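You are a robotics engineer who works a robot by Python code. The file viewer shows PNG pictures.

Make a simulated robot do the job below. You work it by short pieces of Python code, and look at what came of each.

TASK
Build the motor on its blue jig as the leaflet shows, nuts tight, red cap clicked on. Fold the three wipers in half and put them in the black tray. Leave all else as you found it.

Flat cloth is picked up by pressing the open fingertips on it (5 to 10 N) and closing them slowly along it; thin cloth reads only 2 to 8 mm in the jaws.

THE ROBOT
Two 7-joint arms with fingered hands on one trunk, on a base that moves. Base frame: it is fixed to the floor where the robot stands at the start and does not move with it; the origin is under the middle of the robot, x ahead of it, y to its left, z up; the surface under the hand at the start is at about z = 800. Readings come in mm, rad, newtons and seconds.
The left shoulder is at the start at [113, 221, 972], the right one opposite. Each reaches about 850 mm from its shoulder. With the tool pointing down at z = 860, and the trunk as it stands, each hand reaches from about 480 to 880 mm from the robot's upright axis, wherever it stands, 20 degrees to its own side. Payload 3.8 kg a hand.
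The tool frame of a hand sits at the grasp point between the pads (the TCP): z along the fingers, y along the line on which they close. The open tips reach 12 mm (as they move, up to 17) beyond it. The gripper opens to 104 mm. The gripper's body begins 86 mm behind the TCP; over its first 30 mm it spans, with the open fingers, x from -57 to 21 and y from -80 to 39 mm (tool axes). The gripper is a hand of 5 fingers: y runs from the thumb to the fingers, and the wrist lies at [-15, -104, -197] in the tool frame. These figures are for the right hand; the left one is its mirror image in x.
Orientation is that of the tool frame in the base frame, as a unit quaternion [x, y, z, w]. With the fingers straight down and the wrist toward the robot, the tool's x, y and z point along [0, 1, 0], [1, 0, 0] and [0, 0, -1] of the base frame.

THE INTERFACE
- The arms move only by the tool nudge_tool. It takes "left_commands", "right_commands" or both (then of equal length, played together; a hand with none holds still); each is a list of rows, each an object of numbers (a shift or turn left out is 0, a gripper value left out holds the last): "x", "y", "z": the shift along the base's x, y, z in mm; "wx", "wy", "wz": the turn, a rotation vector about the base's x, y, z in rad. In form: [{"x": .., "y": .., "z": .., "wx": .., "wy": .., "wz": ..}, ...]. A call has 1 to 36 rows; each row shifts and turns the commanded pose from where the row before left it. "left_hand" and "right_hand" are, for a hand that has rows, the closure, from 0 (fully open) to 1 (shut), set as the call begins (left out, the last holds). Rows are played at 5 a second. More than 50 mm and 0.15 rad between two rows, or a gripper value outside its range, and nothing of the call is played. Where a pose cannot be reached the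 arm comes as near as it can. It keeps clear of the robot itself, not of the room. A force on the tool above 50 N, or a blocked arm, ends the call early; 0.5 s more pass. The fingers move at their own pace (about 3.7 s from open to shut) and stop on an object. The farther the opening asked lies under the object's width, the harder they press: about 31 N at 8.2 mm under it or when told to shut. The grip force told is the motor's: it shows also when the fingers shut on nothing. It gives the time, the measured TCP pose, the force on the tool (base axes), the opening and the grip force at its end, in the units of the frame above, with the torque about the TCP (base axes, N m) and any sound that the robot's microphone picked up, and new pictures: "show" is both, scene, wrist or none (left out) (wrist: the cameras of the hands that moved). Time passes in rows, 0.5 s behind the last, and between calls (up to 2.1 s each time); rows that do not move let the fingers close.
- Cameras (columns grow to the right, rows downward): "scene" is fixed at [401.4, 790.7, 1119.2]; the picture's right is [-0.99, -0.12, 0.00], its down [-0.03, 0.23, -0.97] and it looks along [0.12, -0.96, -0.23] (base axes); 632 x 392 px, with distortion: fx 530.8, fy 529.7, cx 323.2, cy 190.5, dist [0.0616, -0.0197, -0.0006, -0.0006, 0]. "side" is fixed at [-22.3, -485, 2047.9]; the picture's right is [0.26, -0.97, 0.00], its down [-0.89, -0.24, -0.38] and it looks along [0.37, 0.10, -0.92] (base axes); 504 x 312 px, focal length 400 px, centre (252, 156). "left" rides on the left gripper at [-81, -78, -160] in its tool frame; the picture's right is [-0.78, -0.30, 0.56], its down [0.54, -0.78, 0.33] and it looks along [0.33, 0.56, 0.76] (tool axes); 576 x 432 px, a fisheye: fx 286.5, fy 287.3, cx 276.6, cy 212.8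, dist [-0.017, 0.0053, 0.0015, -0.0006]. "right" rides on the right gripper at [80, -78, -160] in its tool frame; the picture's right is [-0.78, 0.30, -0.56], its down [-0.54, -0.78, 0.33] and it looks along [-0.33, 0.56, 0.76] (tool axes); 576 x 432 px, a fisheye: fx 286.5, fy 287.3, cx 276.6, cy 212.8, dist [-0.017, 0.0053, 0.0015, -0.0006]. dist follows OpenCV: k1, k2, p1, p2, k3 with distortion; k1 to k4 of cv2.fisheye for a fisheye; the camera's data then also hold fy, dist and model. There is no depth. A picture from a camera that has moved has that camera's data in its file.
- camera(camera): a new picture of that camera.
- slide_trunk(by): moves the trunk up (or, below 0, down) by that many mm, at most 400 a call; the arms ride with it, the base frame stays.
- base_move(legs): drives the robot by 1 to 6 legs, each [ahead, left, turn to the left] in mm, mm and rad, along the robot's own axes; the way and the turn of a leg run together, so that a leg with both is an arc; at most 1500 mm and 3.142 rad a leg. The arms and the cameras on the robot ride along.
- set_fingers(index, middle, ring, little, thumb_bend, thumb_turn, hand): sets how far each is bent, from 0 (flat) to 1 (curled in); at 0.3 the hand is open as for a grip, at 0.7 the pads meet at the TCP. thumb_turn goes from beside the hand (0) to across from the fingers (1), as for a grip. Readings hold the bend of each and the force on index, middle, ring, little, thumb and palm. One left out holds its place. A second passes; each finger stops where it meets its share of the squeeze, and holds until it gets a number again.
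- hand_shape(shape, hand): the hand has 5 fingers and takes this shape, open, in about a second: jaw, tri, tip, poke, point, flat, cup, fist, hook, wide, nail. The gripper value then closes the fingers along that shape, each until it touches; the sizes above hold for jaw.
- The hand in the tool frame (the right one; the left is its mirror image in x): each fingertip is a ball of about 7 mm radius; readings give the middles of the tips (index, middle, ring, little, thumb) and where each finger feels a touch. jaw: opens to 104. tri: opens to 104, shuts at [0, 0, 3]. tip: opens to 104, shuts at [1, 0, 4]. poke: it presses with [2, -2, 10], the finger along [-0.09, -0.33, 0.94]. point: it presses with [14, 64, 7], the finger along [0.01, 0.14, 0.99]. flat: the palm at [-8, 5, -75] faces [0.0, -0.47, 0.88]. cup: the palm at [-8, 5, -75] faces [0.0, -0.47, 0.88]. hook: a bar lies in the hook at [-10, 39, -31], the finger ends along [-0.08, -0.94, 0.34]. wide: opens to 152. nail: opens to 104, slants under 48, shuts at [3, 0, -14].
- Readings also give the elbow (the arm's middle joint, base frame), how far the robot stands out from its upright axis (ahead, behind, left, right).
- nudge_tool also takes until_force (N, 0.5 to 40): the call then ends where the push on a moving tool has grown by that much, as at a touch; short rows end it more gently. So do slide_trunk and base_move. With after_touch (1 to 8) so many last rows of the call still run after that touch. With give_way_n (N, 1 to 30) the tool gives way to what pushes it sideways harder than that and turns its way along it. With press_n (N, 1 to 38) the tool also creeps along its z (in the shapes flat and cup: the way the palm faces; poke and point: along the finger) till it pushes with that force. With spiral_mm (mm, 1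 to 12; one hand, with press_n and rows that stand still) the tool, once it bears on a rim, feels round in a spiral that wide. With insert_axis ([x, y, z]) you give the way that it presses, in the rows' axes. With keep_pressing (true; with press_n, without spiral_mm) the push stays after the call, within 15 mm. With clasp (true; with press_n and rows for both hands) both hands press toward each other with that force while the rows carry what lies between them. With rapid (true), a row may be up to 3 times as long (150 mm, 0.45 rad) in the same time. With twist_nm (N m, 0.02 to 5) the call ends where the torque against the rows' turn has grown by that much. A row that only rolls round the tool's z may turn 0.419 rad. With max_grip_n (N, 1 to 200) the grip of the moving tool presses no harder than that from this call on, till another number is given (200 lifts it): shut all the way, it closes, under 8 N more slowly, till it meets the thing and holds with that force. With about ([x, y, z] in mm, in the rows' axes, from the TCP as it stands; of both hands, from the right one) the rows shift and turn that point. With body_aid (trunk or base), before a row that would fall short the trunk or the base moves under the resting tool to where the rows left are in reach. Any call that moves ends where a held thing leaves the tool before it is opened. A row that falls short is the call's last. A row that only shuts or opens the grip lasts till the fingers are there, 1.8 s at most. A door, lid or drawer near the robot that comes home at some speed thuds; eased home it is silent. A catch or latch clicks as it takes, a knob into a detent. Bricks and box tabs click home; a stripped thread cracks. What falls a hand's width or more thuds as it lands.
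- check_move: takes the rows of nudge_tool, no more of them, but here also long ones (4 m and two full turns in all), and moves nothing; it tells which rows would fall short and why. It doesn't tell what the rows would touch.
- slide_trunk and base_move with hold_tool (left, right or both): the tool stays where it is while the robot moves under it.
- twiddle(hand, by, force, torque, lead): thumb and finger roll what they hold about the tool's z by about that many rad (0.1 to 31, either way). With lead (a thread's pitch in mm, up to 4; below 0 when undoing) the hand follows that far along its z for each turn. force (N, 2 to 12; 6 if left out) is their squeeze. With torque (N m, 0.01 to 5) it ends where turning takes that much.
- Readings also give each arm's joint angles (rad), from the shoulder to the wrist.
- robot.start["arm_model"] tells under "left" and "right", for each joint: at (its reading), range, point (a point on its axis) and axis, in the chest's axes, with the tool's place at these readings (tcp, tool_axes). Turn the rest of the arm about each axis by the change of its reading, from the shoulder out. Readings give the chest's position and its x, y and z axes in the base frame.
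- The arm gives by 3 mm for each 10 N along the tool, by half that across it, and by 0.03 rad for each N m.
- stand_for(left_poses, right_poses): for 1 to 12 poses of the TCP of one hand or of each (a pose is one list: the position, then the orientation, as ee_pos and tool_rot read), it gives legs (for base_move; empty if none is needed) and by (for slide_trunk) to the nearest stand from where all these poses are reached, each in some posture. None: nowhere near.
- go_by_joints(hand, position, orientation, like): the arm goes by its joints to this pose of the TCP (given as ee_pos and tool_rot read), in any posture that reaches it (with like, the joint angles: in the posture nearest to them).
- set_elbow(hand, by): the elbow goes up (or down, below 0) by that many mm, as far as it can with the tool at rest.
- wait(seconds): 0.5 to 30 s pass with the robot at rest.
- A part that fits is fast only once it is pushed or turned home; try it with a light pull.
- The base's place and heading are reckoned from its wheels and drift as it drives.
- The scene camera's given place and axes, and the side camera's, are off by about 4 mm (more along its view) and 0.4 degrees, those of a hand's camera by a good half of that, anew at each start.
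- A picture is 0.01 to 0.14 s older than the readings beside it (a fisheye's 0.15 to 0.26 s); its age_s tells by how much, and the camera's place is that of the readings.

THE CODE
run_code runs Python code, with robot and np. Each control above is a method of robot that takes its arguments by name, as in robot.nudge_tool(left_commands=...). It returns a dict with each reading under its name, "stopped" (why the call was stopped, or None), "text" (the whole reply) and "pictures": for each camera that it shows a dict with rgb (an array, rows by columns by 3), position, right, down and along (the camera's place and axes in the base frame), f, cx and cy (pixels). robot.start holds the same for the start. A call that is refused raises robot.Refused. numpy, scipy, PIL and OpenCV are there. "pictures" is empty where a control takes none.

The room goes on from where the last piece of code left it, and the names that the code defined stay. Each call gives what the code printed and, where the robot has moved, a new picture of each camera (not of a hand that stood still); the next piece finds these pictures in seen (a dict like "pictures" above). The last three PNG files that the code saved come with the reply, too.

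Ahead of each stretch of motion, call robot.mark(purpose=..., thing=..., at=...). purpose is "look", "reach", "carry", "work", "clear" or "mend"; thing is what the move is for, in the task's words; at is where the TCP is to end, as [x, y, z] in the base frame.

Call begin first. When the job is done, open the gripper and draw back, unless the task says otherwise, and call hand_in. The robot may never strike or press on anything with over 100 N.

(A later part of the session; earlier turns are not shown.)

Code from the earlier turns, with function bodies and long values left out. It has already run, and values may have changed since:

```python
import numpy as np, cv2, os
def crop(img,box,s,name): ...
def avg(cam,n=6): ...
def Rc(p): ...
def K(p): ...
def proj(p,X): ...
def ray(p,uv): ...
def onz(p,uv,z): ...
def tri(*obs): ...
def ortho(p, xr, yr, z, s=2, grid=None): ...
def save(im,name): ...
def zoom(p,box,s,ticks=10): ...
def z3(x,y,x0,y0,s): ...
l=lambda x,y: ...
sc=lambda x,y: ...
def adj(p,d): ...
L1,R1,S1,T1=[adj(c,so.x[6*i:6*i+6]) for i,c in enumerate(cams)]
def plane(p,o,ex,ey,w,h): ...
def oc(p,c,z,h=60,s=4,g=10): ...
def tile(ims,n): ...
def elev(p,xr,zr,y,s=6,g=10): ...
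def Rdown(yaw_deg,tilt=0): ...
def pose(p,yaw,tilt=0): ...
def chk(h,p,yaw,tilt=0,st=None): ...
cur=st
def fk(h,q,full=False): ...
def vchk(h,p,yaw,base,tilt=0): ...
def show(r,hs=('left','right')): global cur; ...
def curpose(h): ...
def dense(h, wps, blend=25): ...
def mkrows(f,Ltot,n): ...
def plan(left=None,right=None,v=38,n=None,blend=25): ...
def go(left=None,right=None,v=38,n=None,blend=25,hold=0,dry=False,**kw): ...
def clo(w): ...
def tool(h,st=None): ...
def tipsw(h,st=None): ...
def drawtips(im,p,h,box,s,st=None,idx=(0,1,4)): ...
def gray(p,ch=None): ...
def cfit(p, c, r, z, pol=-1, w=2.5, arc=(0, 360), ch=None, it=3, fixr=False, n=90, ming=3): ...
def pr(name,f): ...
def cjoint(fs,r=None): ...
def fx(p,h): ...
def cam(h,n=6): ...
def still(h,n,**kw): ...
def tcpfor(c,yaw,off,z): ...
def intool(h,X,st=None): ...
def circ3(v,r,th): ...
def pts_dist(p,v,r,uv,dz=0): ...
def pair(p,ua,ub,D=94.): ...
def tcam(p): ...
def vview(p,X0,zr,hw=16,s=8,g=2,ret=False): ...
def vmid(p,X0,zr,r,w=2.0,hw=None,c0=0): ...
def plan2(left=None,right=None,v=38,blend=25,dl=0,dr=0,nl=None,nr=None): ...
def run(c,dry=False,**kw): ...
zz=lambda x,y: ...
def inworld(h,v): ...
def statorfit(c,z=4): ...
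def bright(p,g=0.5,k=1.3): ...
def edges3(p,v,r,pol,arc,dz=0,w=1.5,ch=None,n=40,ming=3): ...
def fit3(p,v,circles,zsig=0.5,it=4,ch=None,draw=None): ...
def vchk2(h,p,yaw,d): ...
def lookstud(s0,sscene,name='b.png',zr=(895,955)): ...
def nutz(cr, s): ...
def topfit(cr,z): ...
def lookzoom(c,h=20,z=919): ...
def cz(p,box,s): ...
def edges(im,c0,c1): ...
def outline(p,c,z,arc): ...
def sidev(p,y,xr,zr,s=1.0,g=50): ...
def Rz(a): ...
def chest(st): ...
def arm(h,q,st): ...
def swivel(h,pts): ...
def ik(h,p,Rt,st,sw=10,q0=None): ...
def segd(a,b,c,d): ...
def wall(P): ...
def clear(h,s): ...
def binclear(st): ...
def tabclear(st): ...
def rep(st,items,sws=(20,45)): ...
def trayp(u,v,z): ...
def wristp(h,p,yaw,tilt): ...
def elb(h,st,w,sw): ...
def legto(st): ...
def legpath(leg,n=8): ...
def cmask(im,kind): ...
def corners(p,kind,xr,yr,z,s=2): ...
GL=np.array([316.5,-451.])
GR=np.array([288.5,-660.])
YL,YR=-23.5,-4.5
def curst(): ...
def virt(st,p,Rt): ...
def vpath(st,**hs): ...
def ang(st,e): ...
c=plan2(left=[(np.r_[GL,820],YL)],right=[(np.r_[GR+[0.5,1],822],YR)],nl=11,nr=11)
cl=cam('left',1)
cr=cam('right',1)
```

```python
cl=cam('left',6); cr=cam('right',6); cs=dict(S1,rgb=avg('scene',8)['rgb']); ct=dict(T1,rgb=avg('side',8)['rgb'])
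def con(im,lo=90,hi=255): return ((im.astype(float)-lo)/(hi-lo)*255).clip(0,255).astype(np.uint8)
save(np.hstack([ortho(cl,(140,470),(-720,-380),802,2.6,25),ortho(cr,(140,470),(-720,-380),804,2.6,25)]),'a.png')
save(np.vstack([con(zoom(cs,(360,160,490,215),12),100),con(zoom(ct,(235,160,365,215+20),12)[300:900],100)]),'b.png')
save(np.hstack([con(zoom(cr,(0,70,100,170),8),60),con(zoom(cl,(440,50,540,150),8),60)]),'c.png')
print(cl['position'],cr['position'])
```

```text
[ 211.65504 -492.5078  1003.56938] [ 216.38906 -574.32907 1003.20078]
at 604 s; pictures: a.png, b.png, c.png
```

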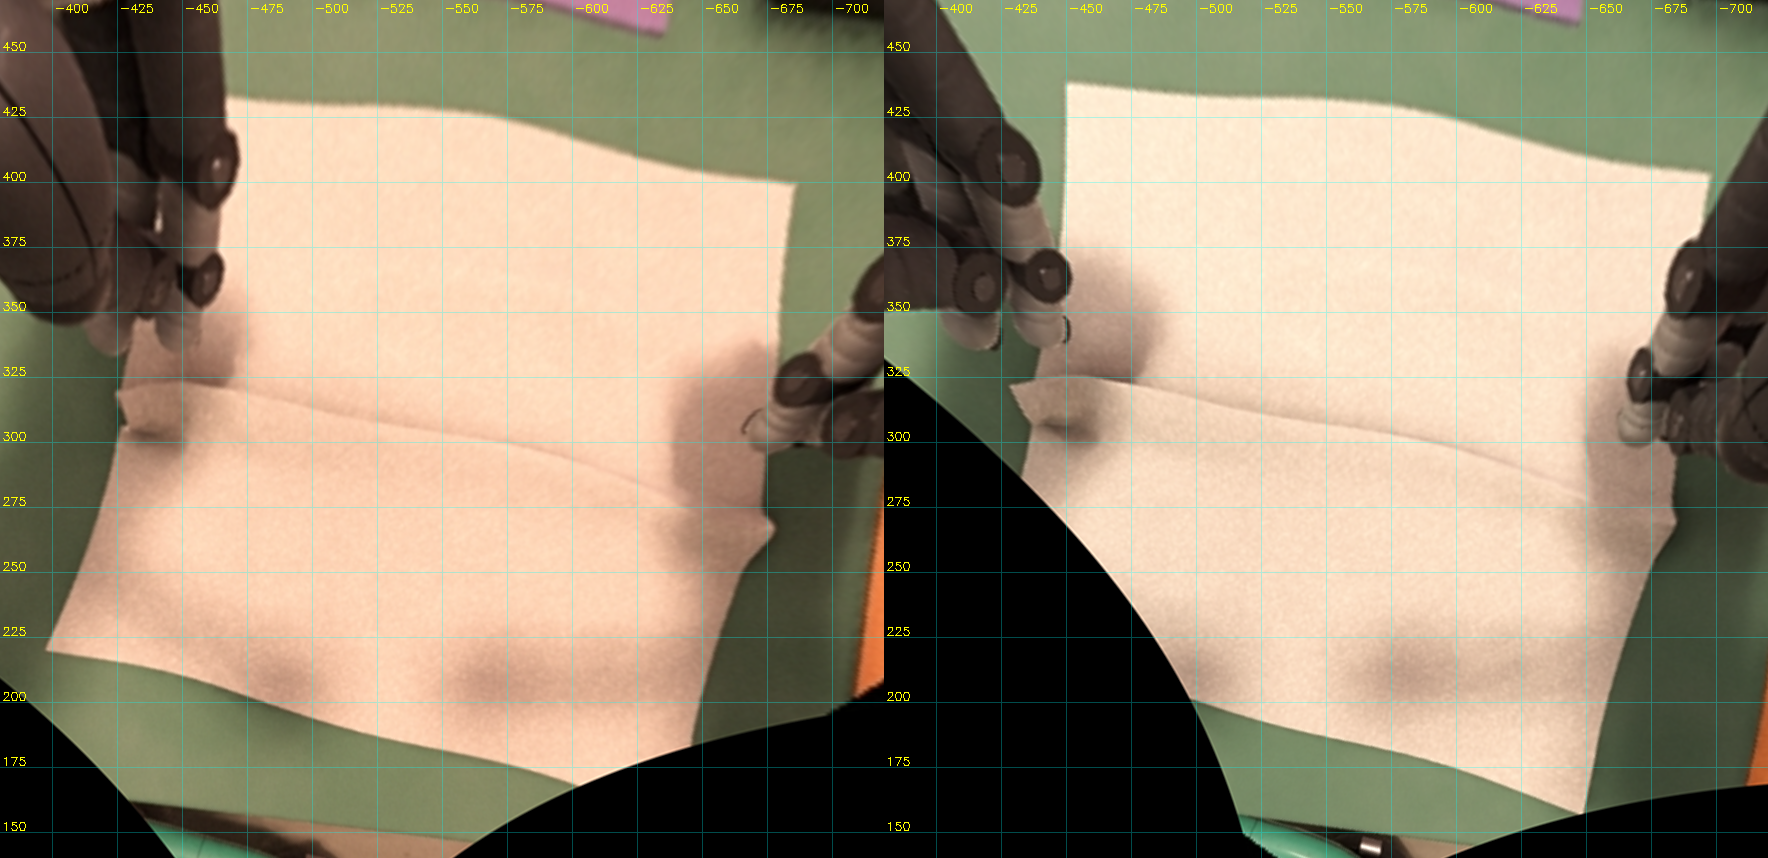

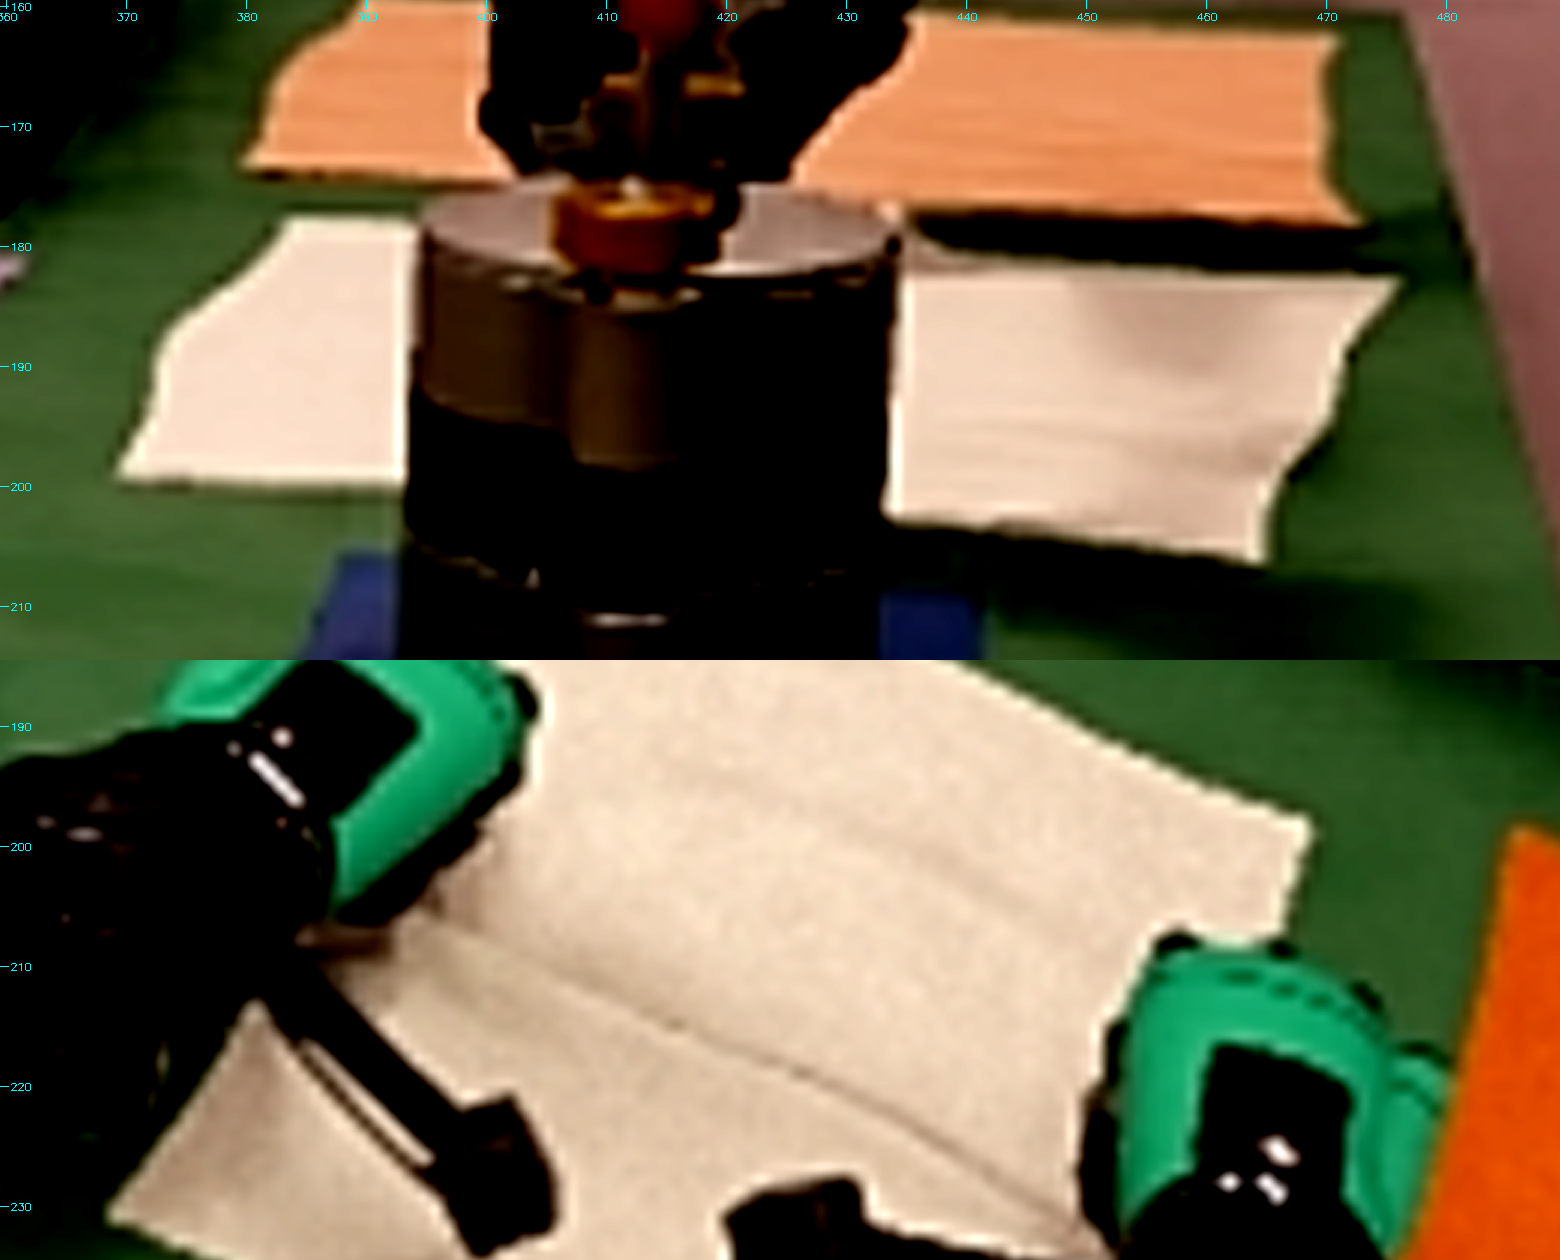

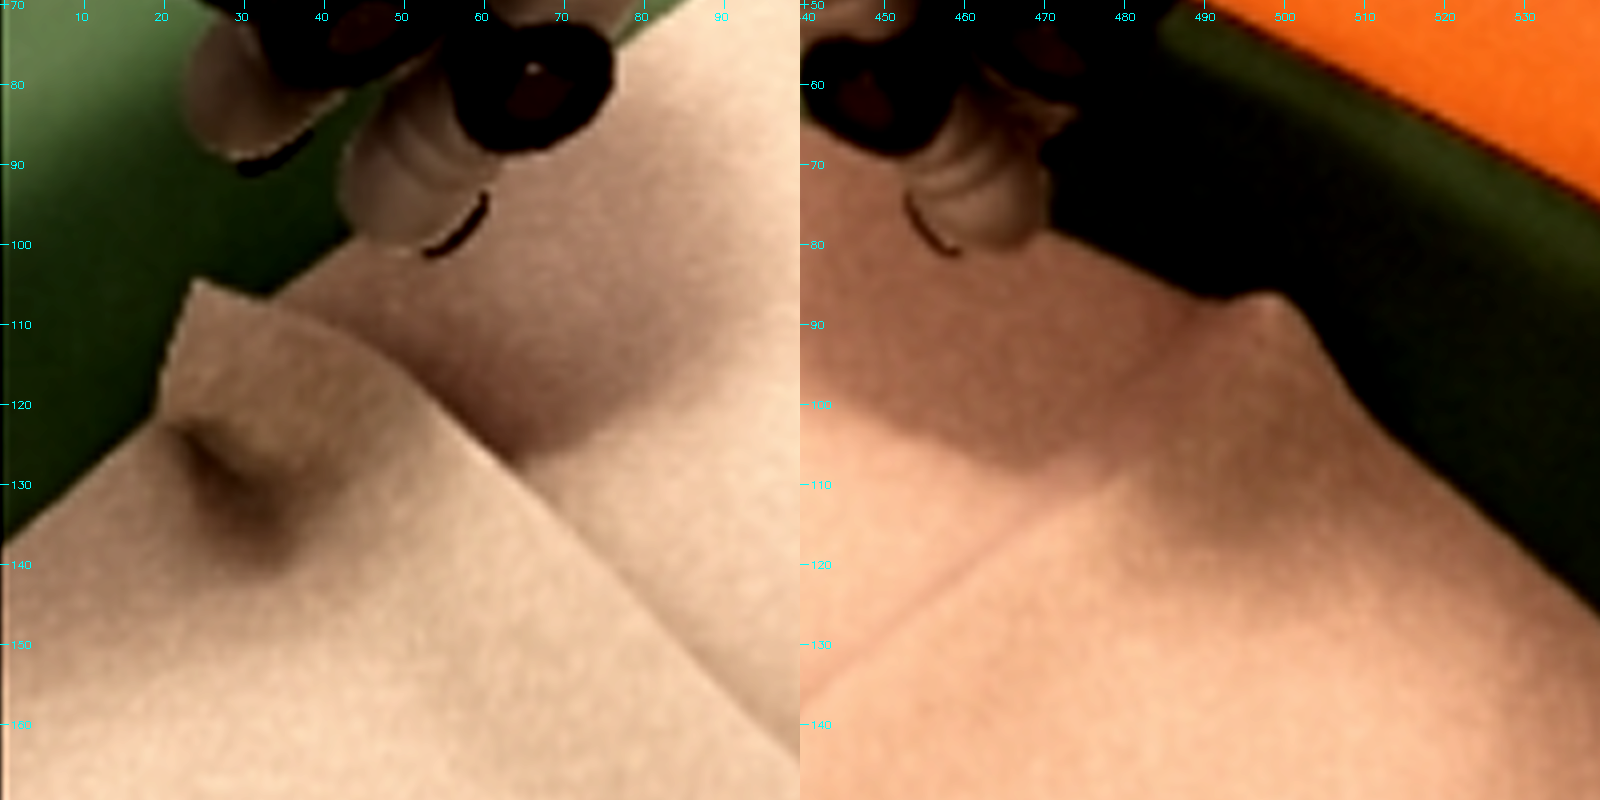

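```python
robot.mark(purpose='mend',thing='white wiper',at=[285.5,-656,815])
GL=np.array([324.5,-451.]); GR=np.array([285.5,-656.]); YL,YR=-25,-4.5
c=plan2(left=[(np.r_[GL,840],Rdown(YL,1.0))],right=[(np.r_[GR,840],Rdown(YR,1.0))],nl=12,nr=12)
for k in c: c[k]+=[{'z':-10},{'z':-6},{'z':-4}]
run(c,left_hand=clo(45),right_hand=clo(64),max_grip_n=7)
F0={h:(np.array(cur[h+'_force']),np.array(cur[h+'_moment'])) for h in ('left','right')}
r=show(robot.nudge_tool(left_commands=[{'x':0}]*7,right_commands=[{'x':0}]*7,press_n=8))
def cop(h):
    F=np.array(cur[h+'_force'])-F0[h][0]; M=np.array(cur[h+'_moment'])-F0[h][1]; X=np.array([-M[1],M[0],0])/F[2]*1000
    return (tool(h)[1].T@X).round(1)[:2],F.round(1)
print(cop('left'),cop('right'))
print(cur['left_fingertips'],cur['right_fingertips'])
def both(xr=(140,470),yr=(-720,-380),s=2.6,n=1,name='a.png'):
    global cl,cr
    cl=cam('left',n); cr=cam('right',n); save(np.hstack([ortho(cl,xr,yr,802,s,25),ortho(cr,xr,yr,804,s,25)]),name)
both()
```

```text
t 608.4 stopped: None
left [ 324.5 -450.6  819.3] yaw -24.9 z [ 0.017 -0.008 -1.   ] F [-0.5, 0.1, 0.4] M [-0.03, -0.03, 0.01] w 45.5 g 0.0 [0.1, 0.0, 0.0, 0.0, 0.0, 0.0]
right [ 285.  -656.8  819.8] yaw -4.5 z [ 0.014 -0.003 -1.   ] F [-0.3, 0.2, 0.1] M [-0.03, -0.04, -0.02] w 64.4 g 0.1 [0.0, 0.1, 0.0, 0.1, 0.0, 0.0]
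  | left joints allow a turn about the tool's z of: [2.618, -2.443]
  | right joints allow a turn about the tool's z of: [1.396, -1.92]
t 609.9 stopped: None
left [ 324.1 -450.8  815.3] yaw -24.9 z [ 0.015 -0.009 -1.   ] F [-0.7, -0.1, 9.1] M [0.04, 0.17, 0.01] w 44.9 g 0.1 [0.1, 0.1, 0.1, 0.0, 0.1, 0.0]
right [ 285.3 -656.2  813.9] yaw -4.5 z [ 0.014 -0.003 -1.   ] F [0.6, -1.2, 8.0] M [-0.07, 0.06, 0.05] w 63.2 g 0.0 [0.0, 0.0, 0.0, 0.1, 0.0, 0.0]
  | left_mean force: [-0.65, -0.04, 5.51]
  | right_mean force: [0.17, -0.49, 5.15]
  | left joints allow a turn about the tool's z of: [2.793, -2.443]
  | right joints allow a turn about the tool's z of: [1.396, -1.92]
(array([ -2.4, -24.2]), array([-0.2, -0.2,  8.7])) (array([ -6. , -12.2]), array([ 0.9, -1.4,  7.9]))
[[-6.0, 28.6, 3.9], [10.8, 30.5, 2.8], [27.8, 30.8, 0.0], [42.7, 32.1, -12.1], [0.3, -29.6, 2.8]] [[5.7, 38.3, 3.4], [-10.9, 39.2, 4.4], [-27.8, 38.5, 0.2], [-42.6, 41.5, -11.8], [-1.4, -40.8, 3.1]]
at 610 s; pictures: scene, right, left, side, a.png
```

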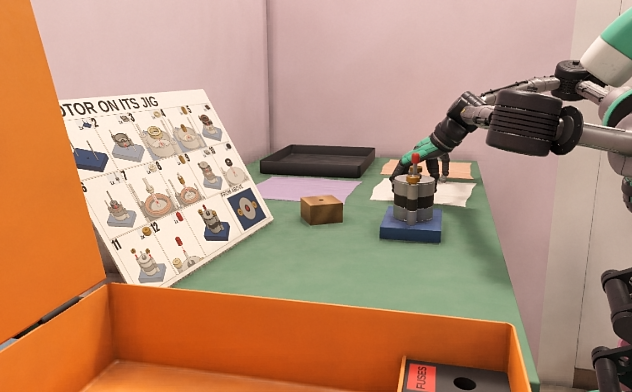

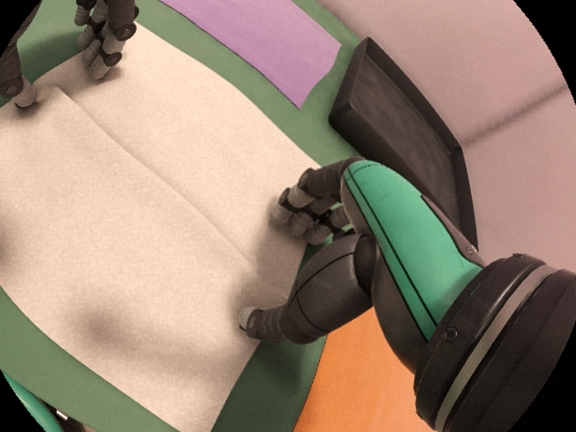

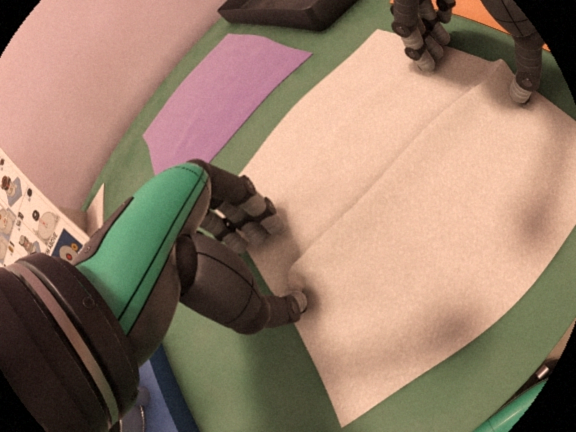

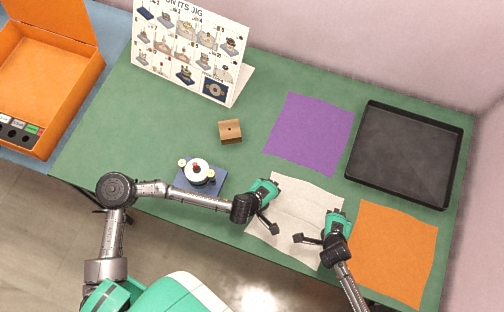

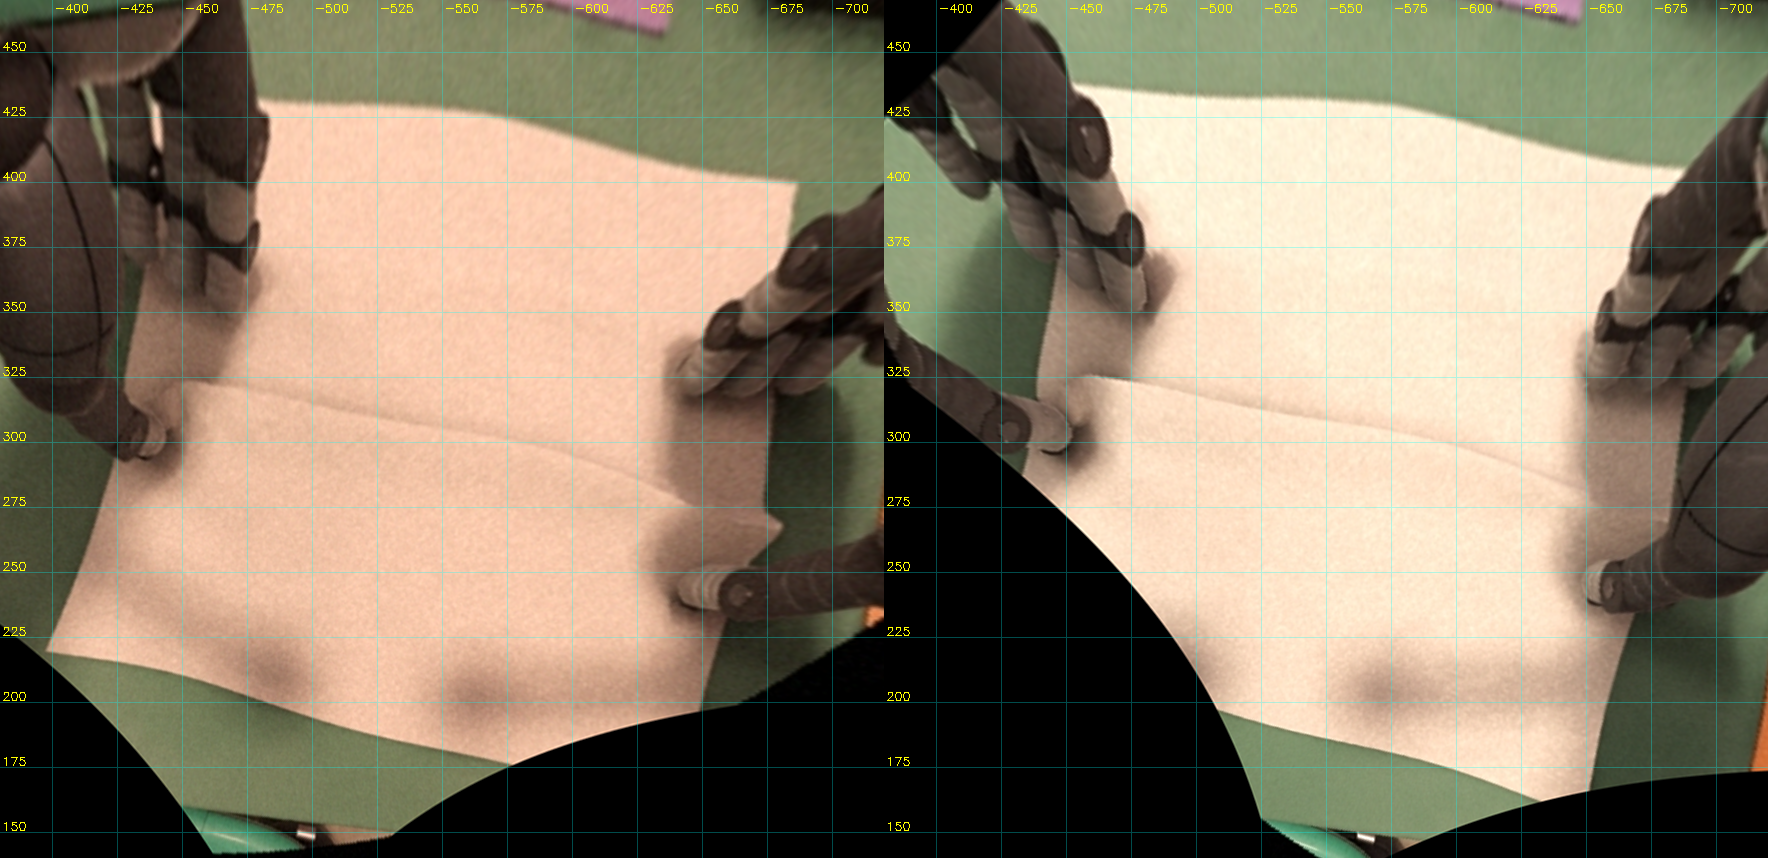

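```python
robot.mark(purpose='work',thing='white wiper',at=[285.5,-656,815])
r=show(robot.nudge_tool(left_commands=[{'wx':0.008,'wy':0.017}]+[{'x':0}]*7,right_commands=[{'x':0}]*8,press_n=8,left_hand=clo(24),right_hand=clo(32),max_grip_n=7))
print(cop('left'),cop('right'))
print(cur['left_fingertips'],cur['right_fingertips'])
both()
```

```text
t 612.1 stopped: None
left [ 323.8 -451.1  813.5] yaw -25.0 z [ 0.002 -0.003 -1.   ] F [-0.7, 0.0, 7.2] M [-0.05, -0.03, -0.02] w 19.4 g 1.6 [0.0, 0.1, 0.0, 0.1, 0.0, 0.1]
right [ 283.7 -655.5  814.1] yaw -4.5 z [ 0.013 -0.002 -1.   ] F [-3.9, 0.4, 8.1] M [-0.06, 0.09, -0.01] w 28.0 g 1.5 [0.0, 0.0, 0.0, 0.0, 0.0, 0.1]
  | left_mean force: [-1.9, 0.45, 6.46]
  | right_mean force: [-2.8, 0.16, 8.19]
  | left joints allow a turn about the tool's z of: [2.618, -2.443]
  | right joints allow a turn about the tool's z of: [1.396, -1.92]
(array([-2.7,  1.2]), array([-0.2, -0.1,  6.8])) (array([ -5. , -15.9]), array([-3.6,  0.2,  8. ]))
[[-6.1, 13.9, 2.6], [10.2, 16.1, 3.7], [27.4, 10.6, -0.4], [42.0, 13.2, -11.7], [-0.8, -15.1, 2.0]] [[6.5, 12.1, 2.8], [-11.2, 18.8, 3.4], [-26.9, 11.8, -0.3], [-42.4, 13.5, -12.0], [-2.0, -29.1, 3.3]]
at 612 s; pictures: scene, right, left, side, a.png
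```

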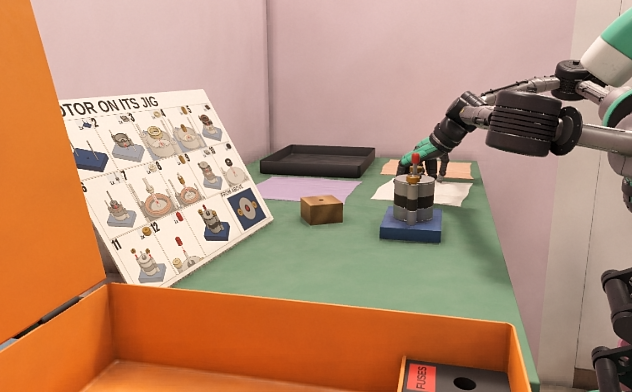

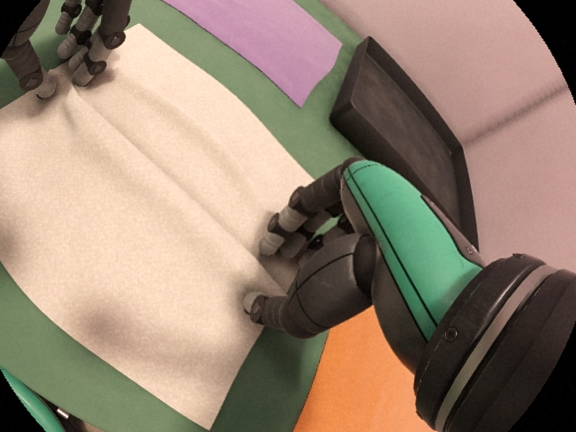

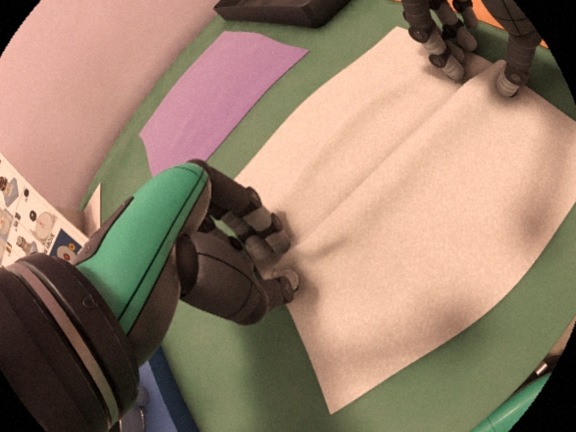

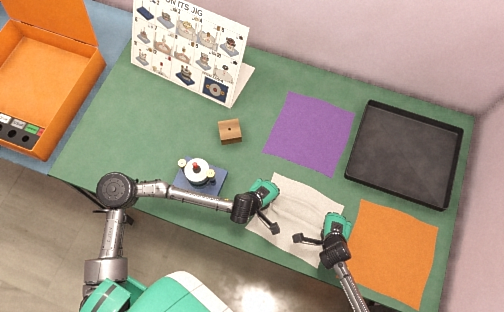

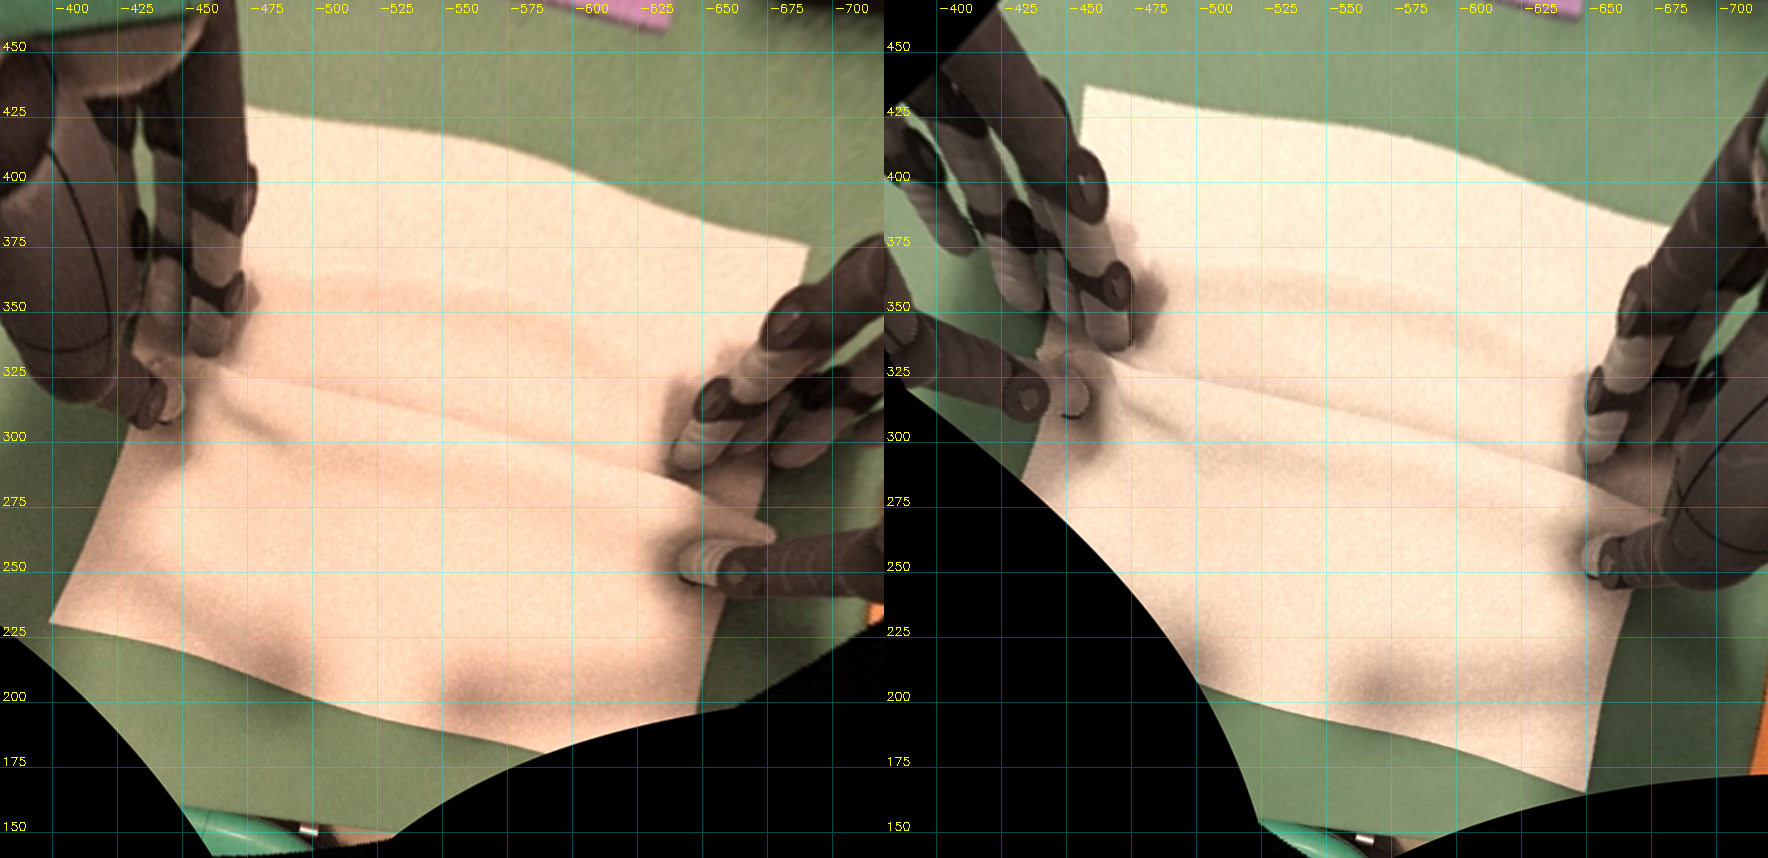

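```python
r=show(robot.nudge_tool(left_commands=[{'x':0}]*9,right_commands=[{'x':0}]*9,press_n=5,left_hand=1.0,right_hand=1.0,max_grip_n=6))
print(cop('left'),cop('right'))
print(cur['left_fingertips'],cur['right_fingertips'])
both()
save(np.hstack([zoom(cl,(200,170,400,370),4),zoom(cr,(160,170,360,370),4)]),'b.png')
```

```text
t 614.4 stopped: None
left [ 325.  -451.2  813.4] yaw -25.0 z [ 0.007 -0.003 -1.   ] F [1.9, -1.8, 5.1] M [-0.05, -0.15, -0.04] w 15.1 g 5.6 [0.0, 0.0, 0.0, 0.0, 0.0, 0.1]
right [ 286.  -655.6  814.4] yaw -4.5 z [ 0.024 -0.002 -1.   ] F [1.7, 0.3, 6.5] M [-0.08, -0.08, 0.0] w 6.7 g 6.6 [0.0, 0.0, 0.0, 0.0, 0.1, 0.0]
  | left_mean force: [1.08, -1.61, 4.92]
  | right_mean force: [-0.08, 0.39, 5.27]
  | left joints allow a turn about the tool's z of: [2.618, -2.443]
  | right joints allow a turn about the tool's z of: [1.396, -1.92]
(array([ 6.9, 24.9]), array([ 2.4, -1.9,  4.7])) (array([-7.3,  6.8]), array([2. , 0.1, 6.4]))
[[-5.5, 9.0, 2.8], [10.6, 14.4, 3.3], [27.3, 8.5, -0.4], [42.9, 9.7, -12.3], [0.1, -8.7, 0.6]] [[5.5, 3.2, 3.8], [-10.8, 9.0, 3.3], [-26.5, 0.7, 0.9], [-42.6, 3.5, -12.5], [-0.4, -13.2, 2.6]]
at 614 s; pictures: scene, right, left, side, a.png, b.png
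```

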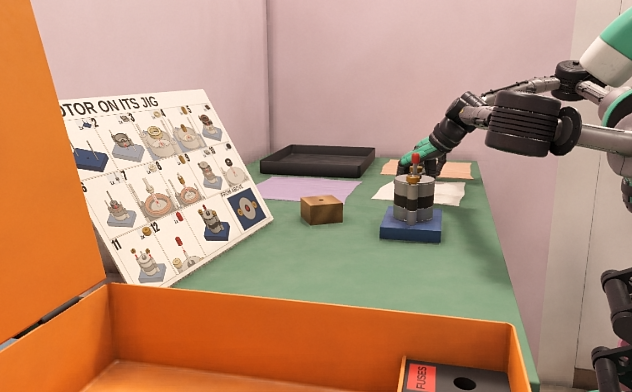

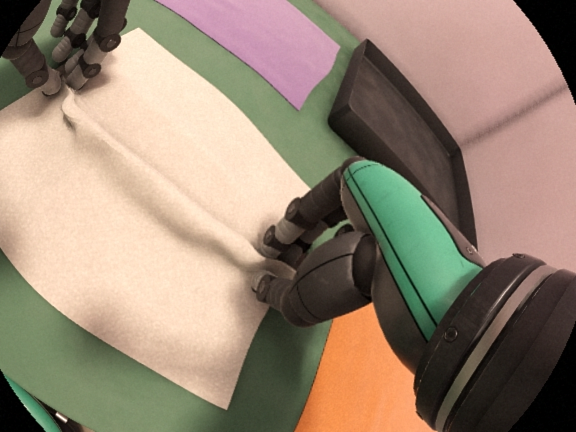

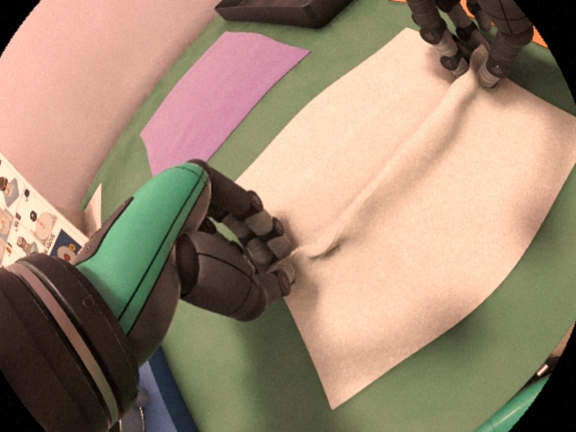

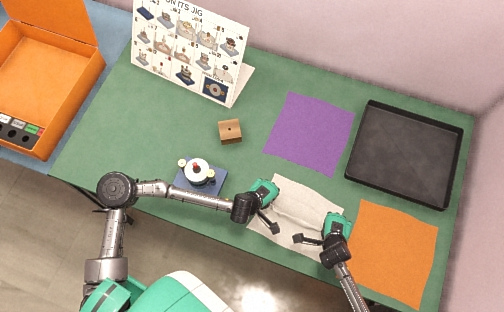

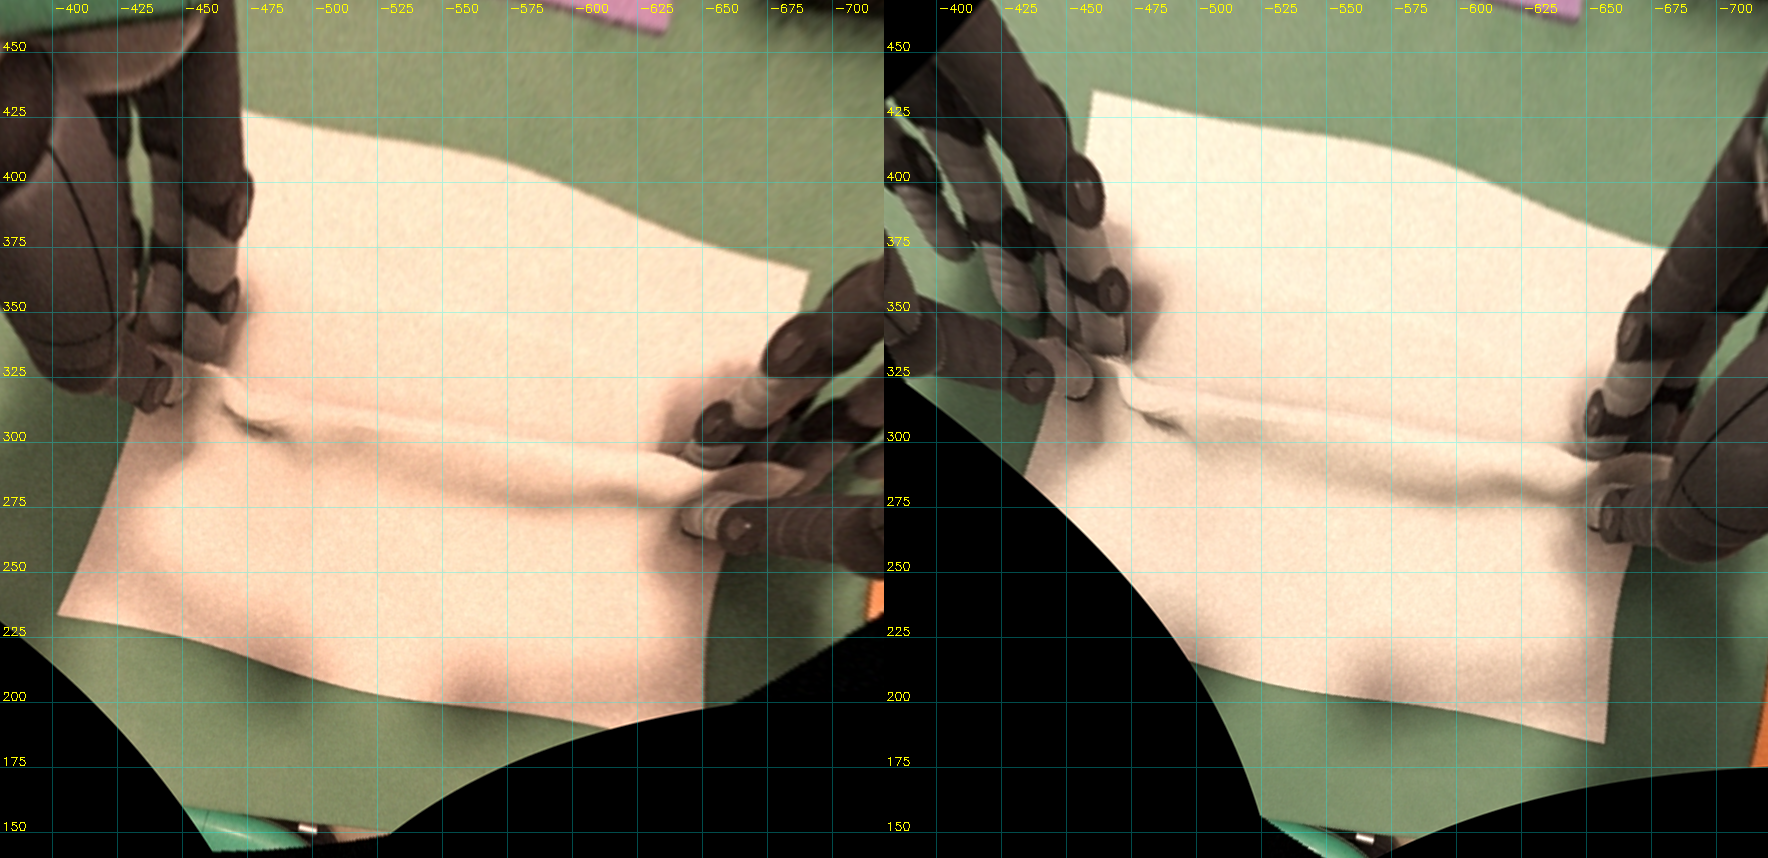

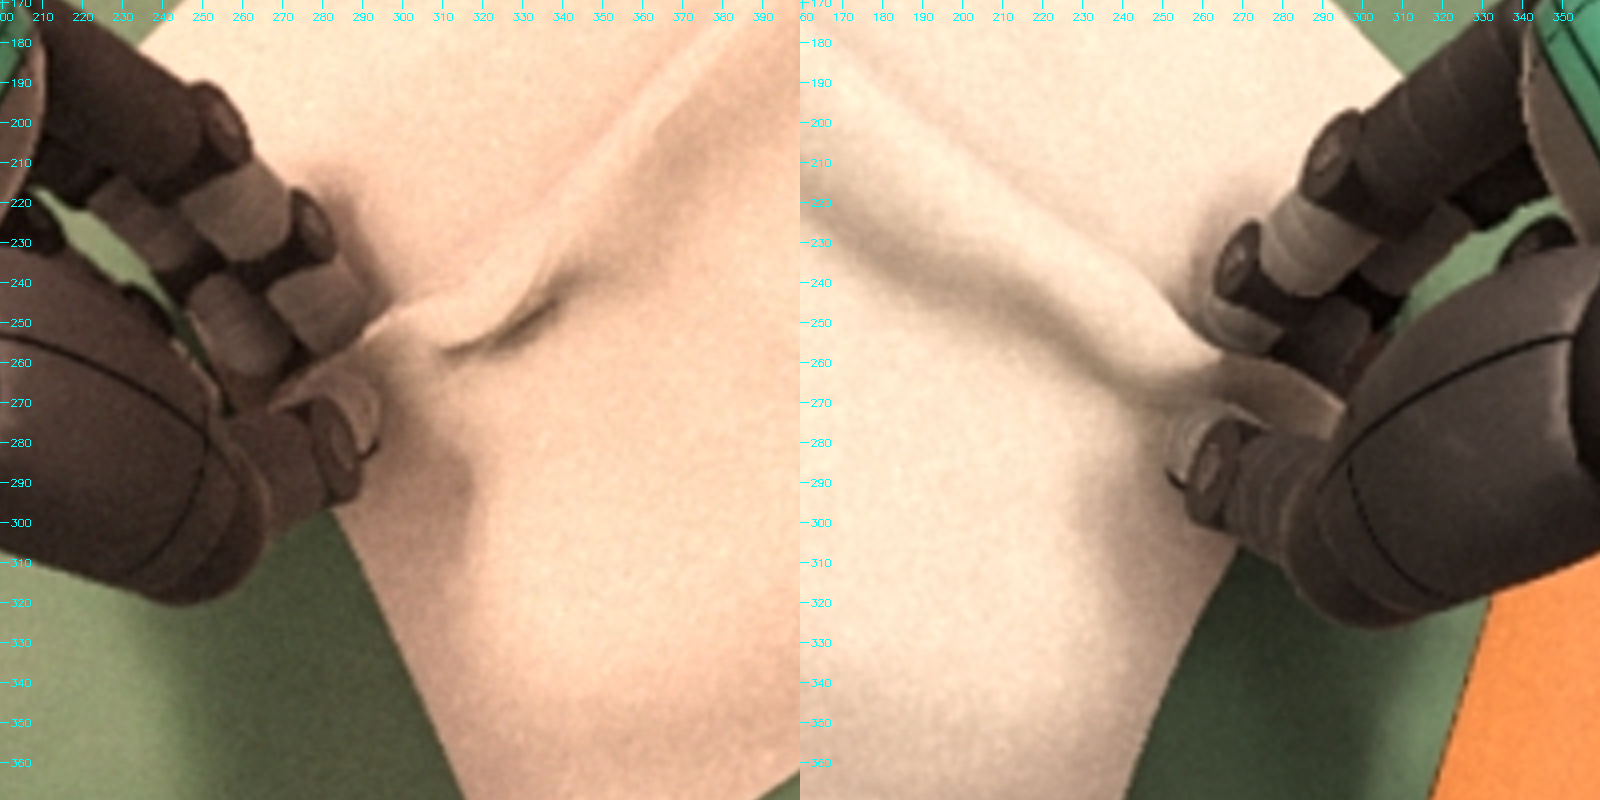

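```python
robot.mark(purpose='carry',thing='white wiper',at=[286,-656,985])
rows=[{'z':1.5},{'z':1},{'z':0.5},{'z':0.5},{'z':2},{'z':5},{'z':9},{'z':12}]
r=show(robot.nudge_tool(left_commands=rows,right_commands=rows))
print(cur['left_fingertips'],cur['right_fingertips'])
both()
save(np.hstack([zoom(cl,(200,170,400,370),4),zoom(cr,(160,170,360,370),4)]),'b.png')
```

```text
t 617.3 stopped: None
left [ 324.8 -450.1  840.4] yaw -25.0 z [ 0.  0. -1.] F [-0.3, -0.1, -0.1] M [-0.03, -0.03, 0.02] w 3.7 g 6.3 [0.0, 0.1, 0.0, 0.1, 0.0, 0.1]
right [ 286.  -656.8  842.1] yaw -4.5 z [ 0.017 -0.001 -1.   ] F [-0.5, 0.4, 0.0] M [-0.03, -0.07, -0.04] w 0.0 g 6.5 [0.1, 0.0, 0.0, 0.0, 0.0, 0.0]
  | left joints allow a turn about the tool's z of: [2.618, -2.269]
  | right joints allow a turn about the tool's z of: [1.396, -1.92]
[[-6.0, 7.6, 3.3], [11.1, 8.5, 2.9], [27.7, 2.6, -0.2], [43.1, 5.1, -12.1], [-0.1, -8.1, 1.9]] [[7.3, 1.8, 4.2], [-10.8, 4.1, 3.8], [-27.6, -0.1, -0.3], [-43.2, 1.9, -12.0], [1.7, -11.8, 3.2]]
at 618 s; pictures: scene, right, left, side, a.png, b.png
```

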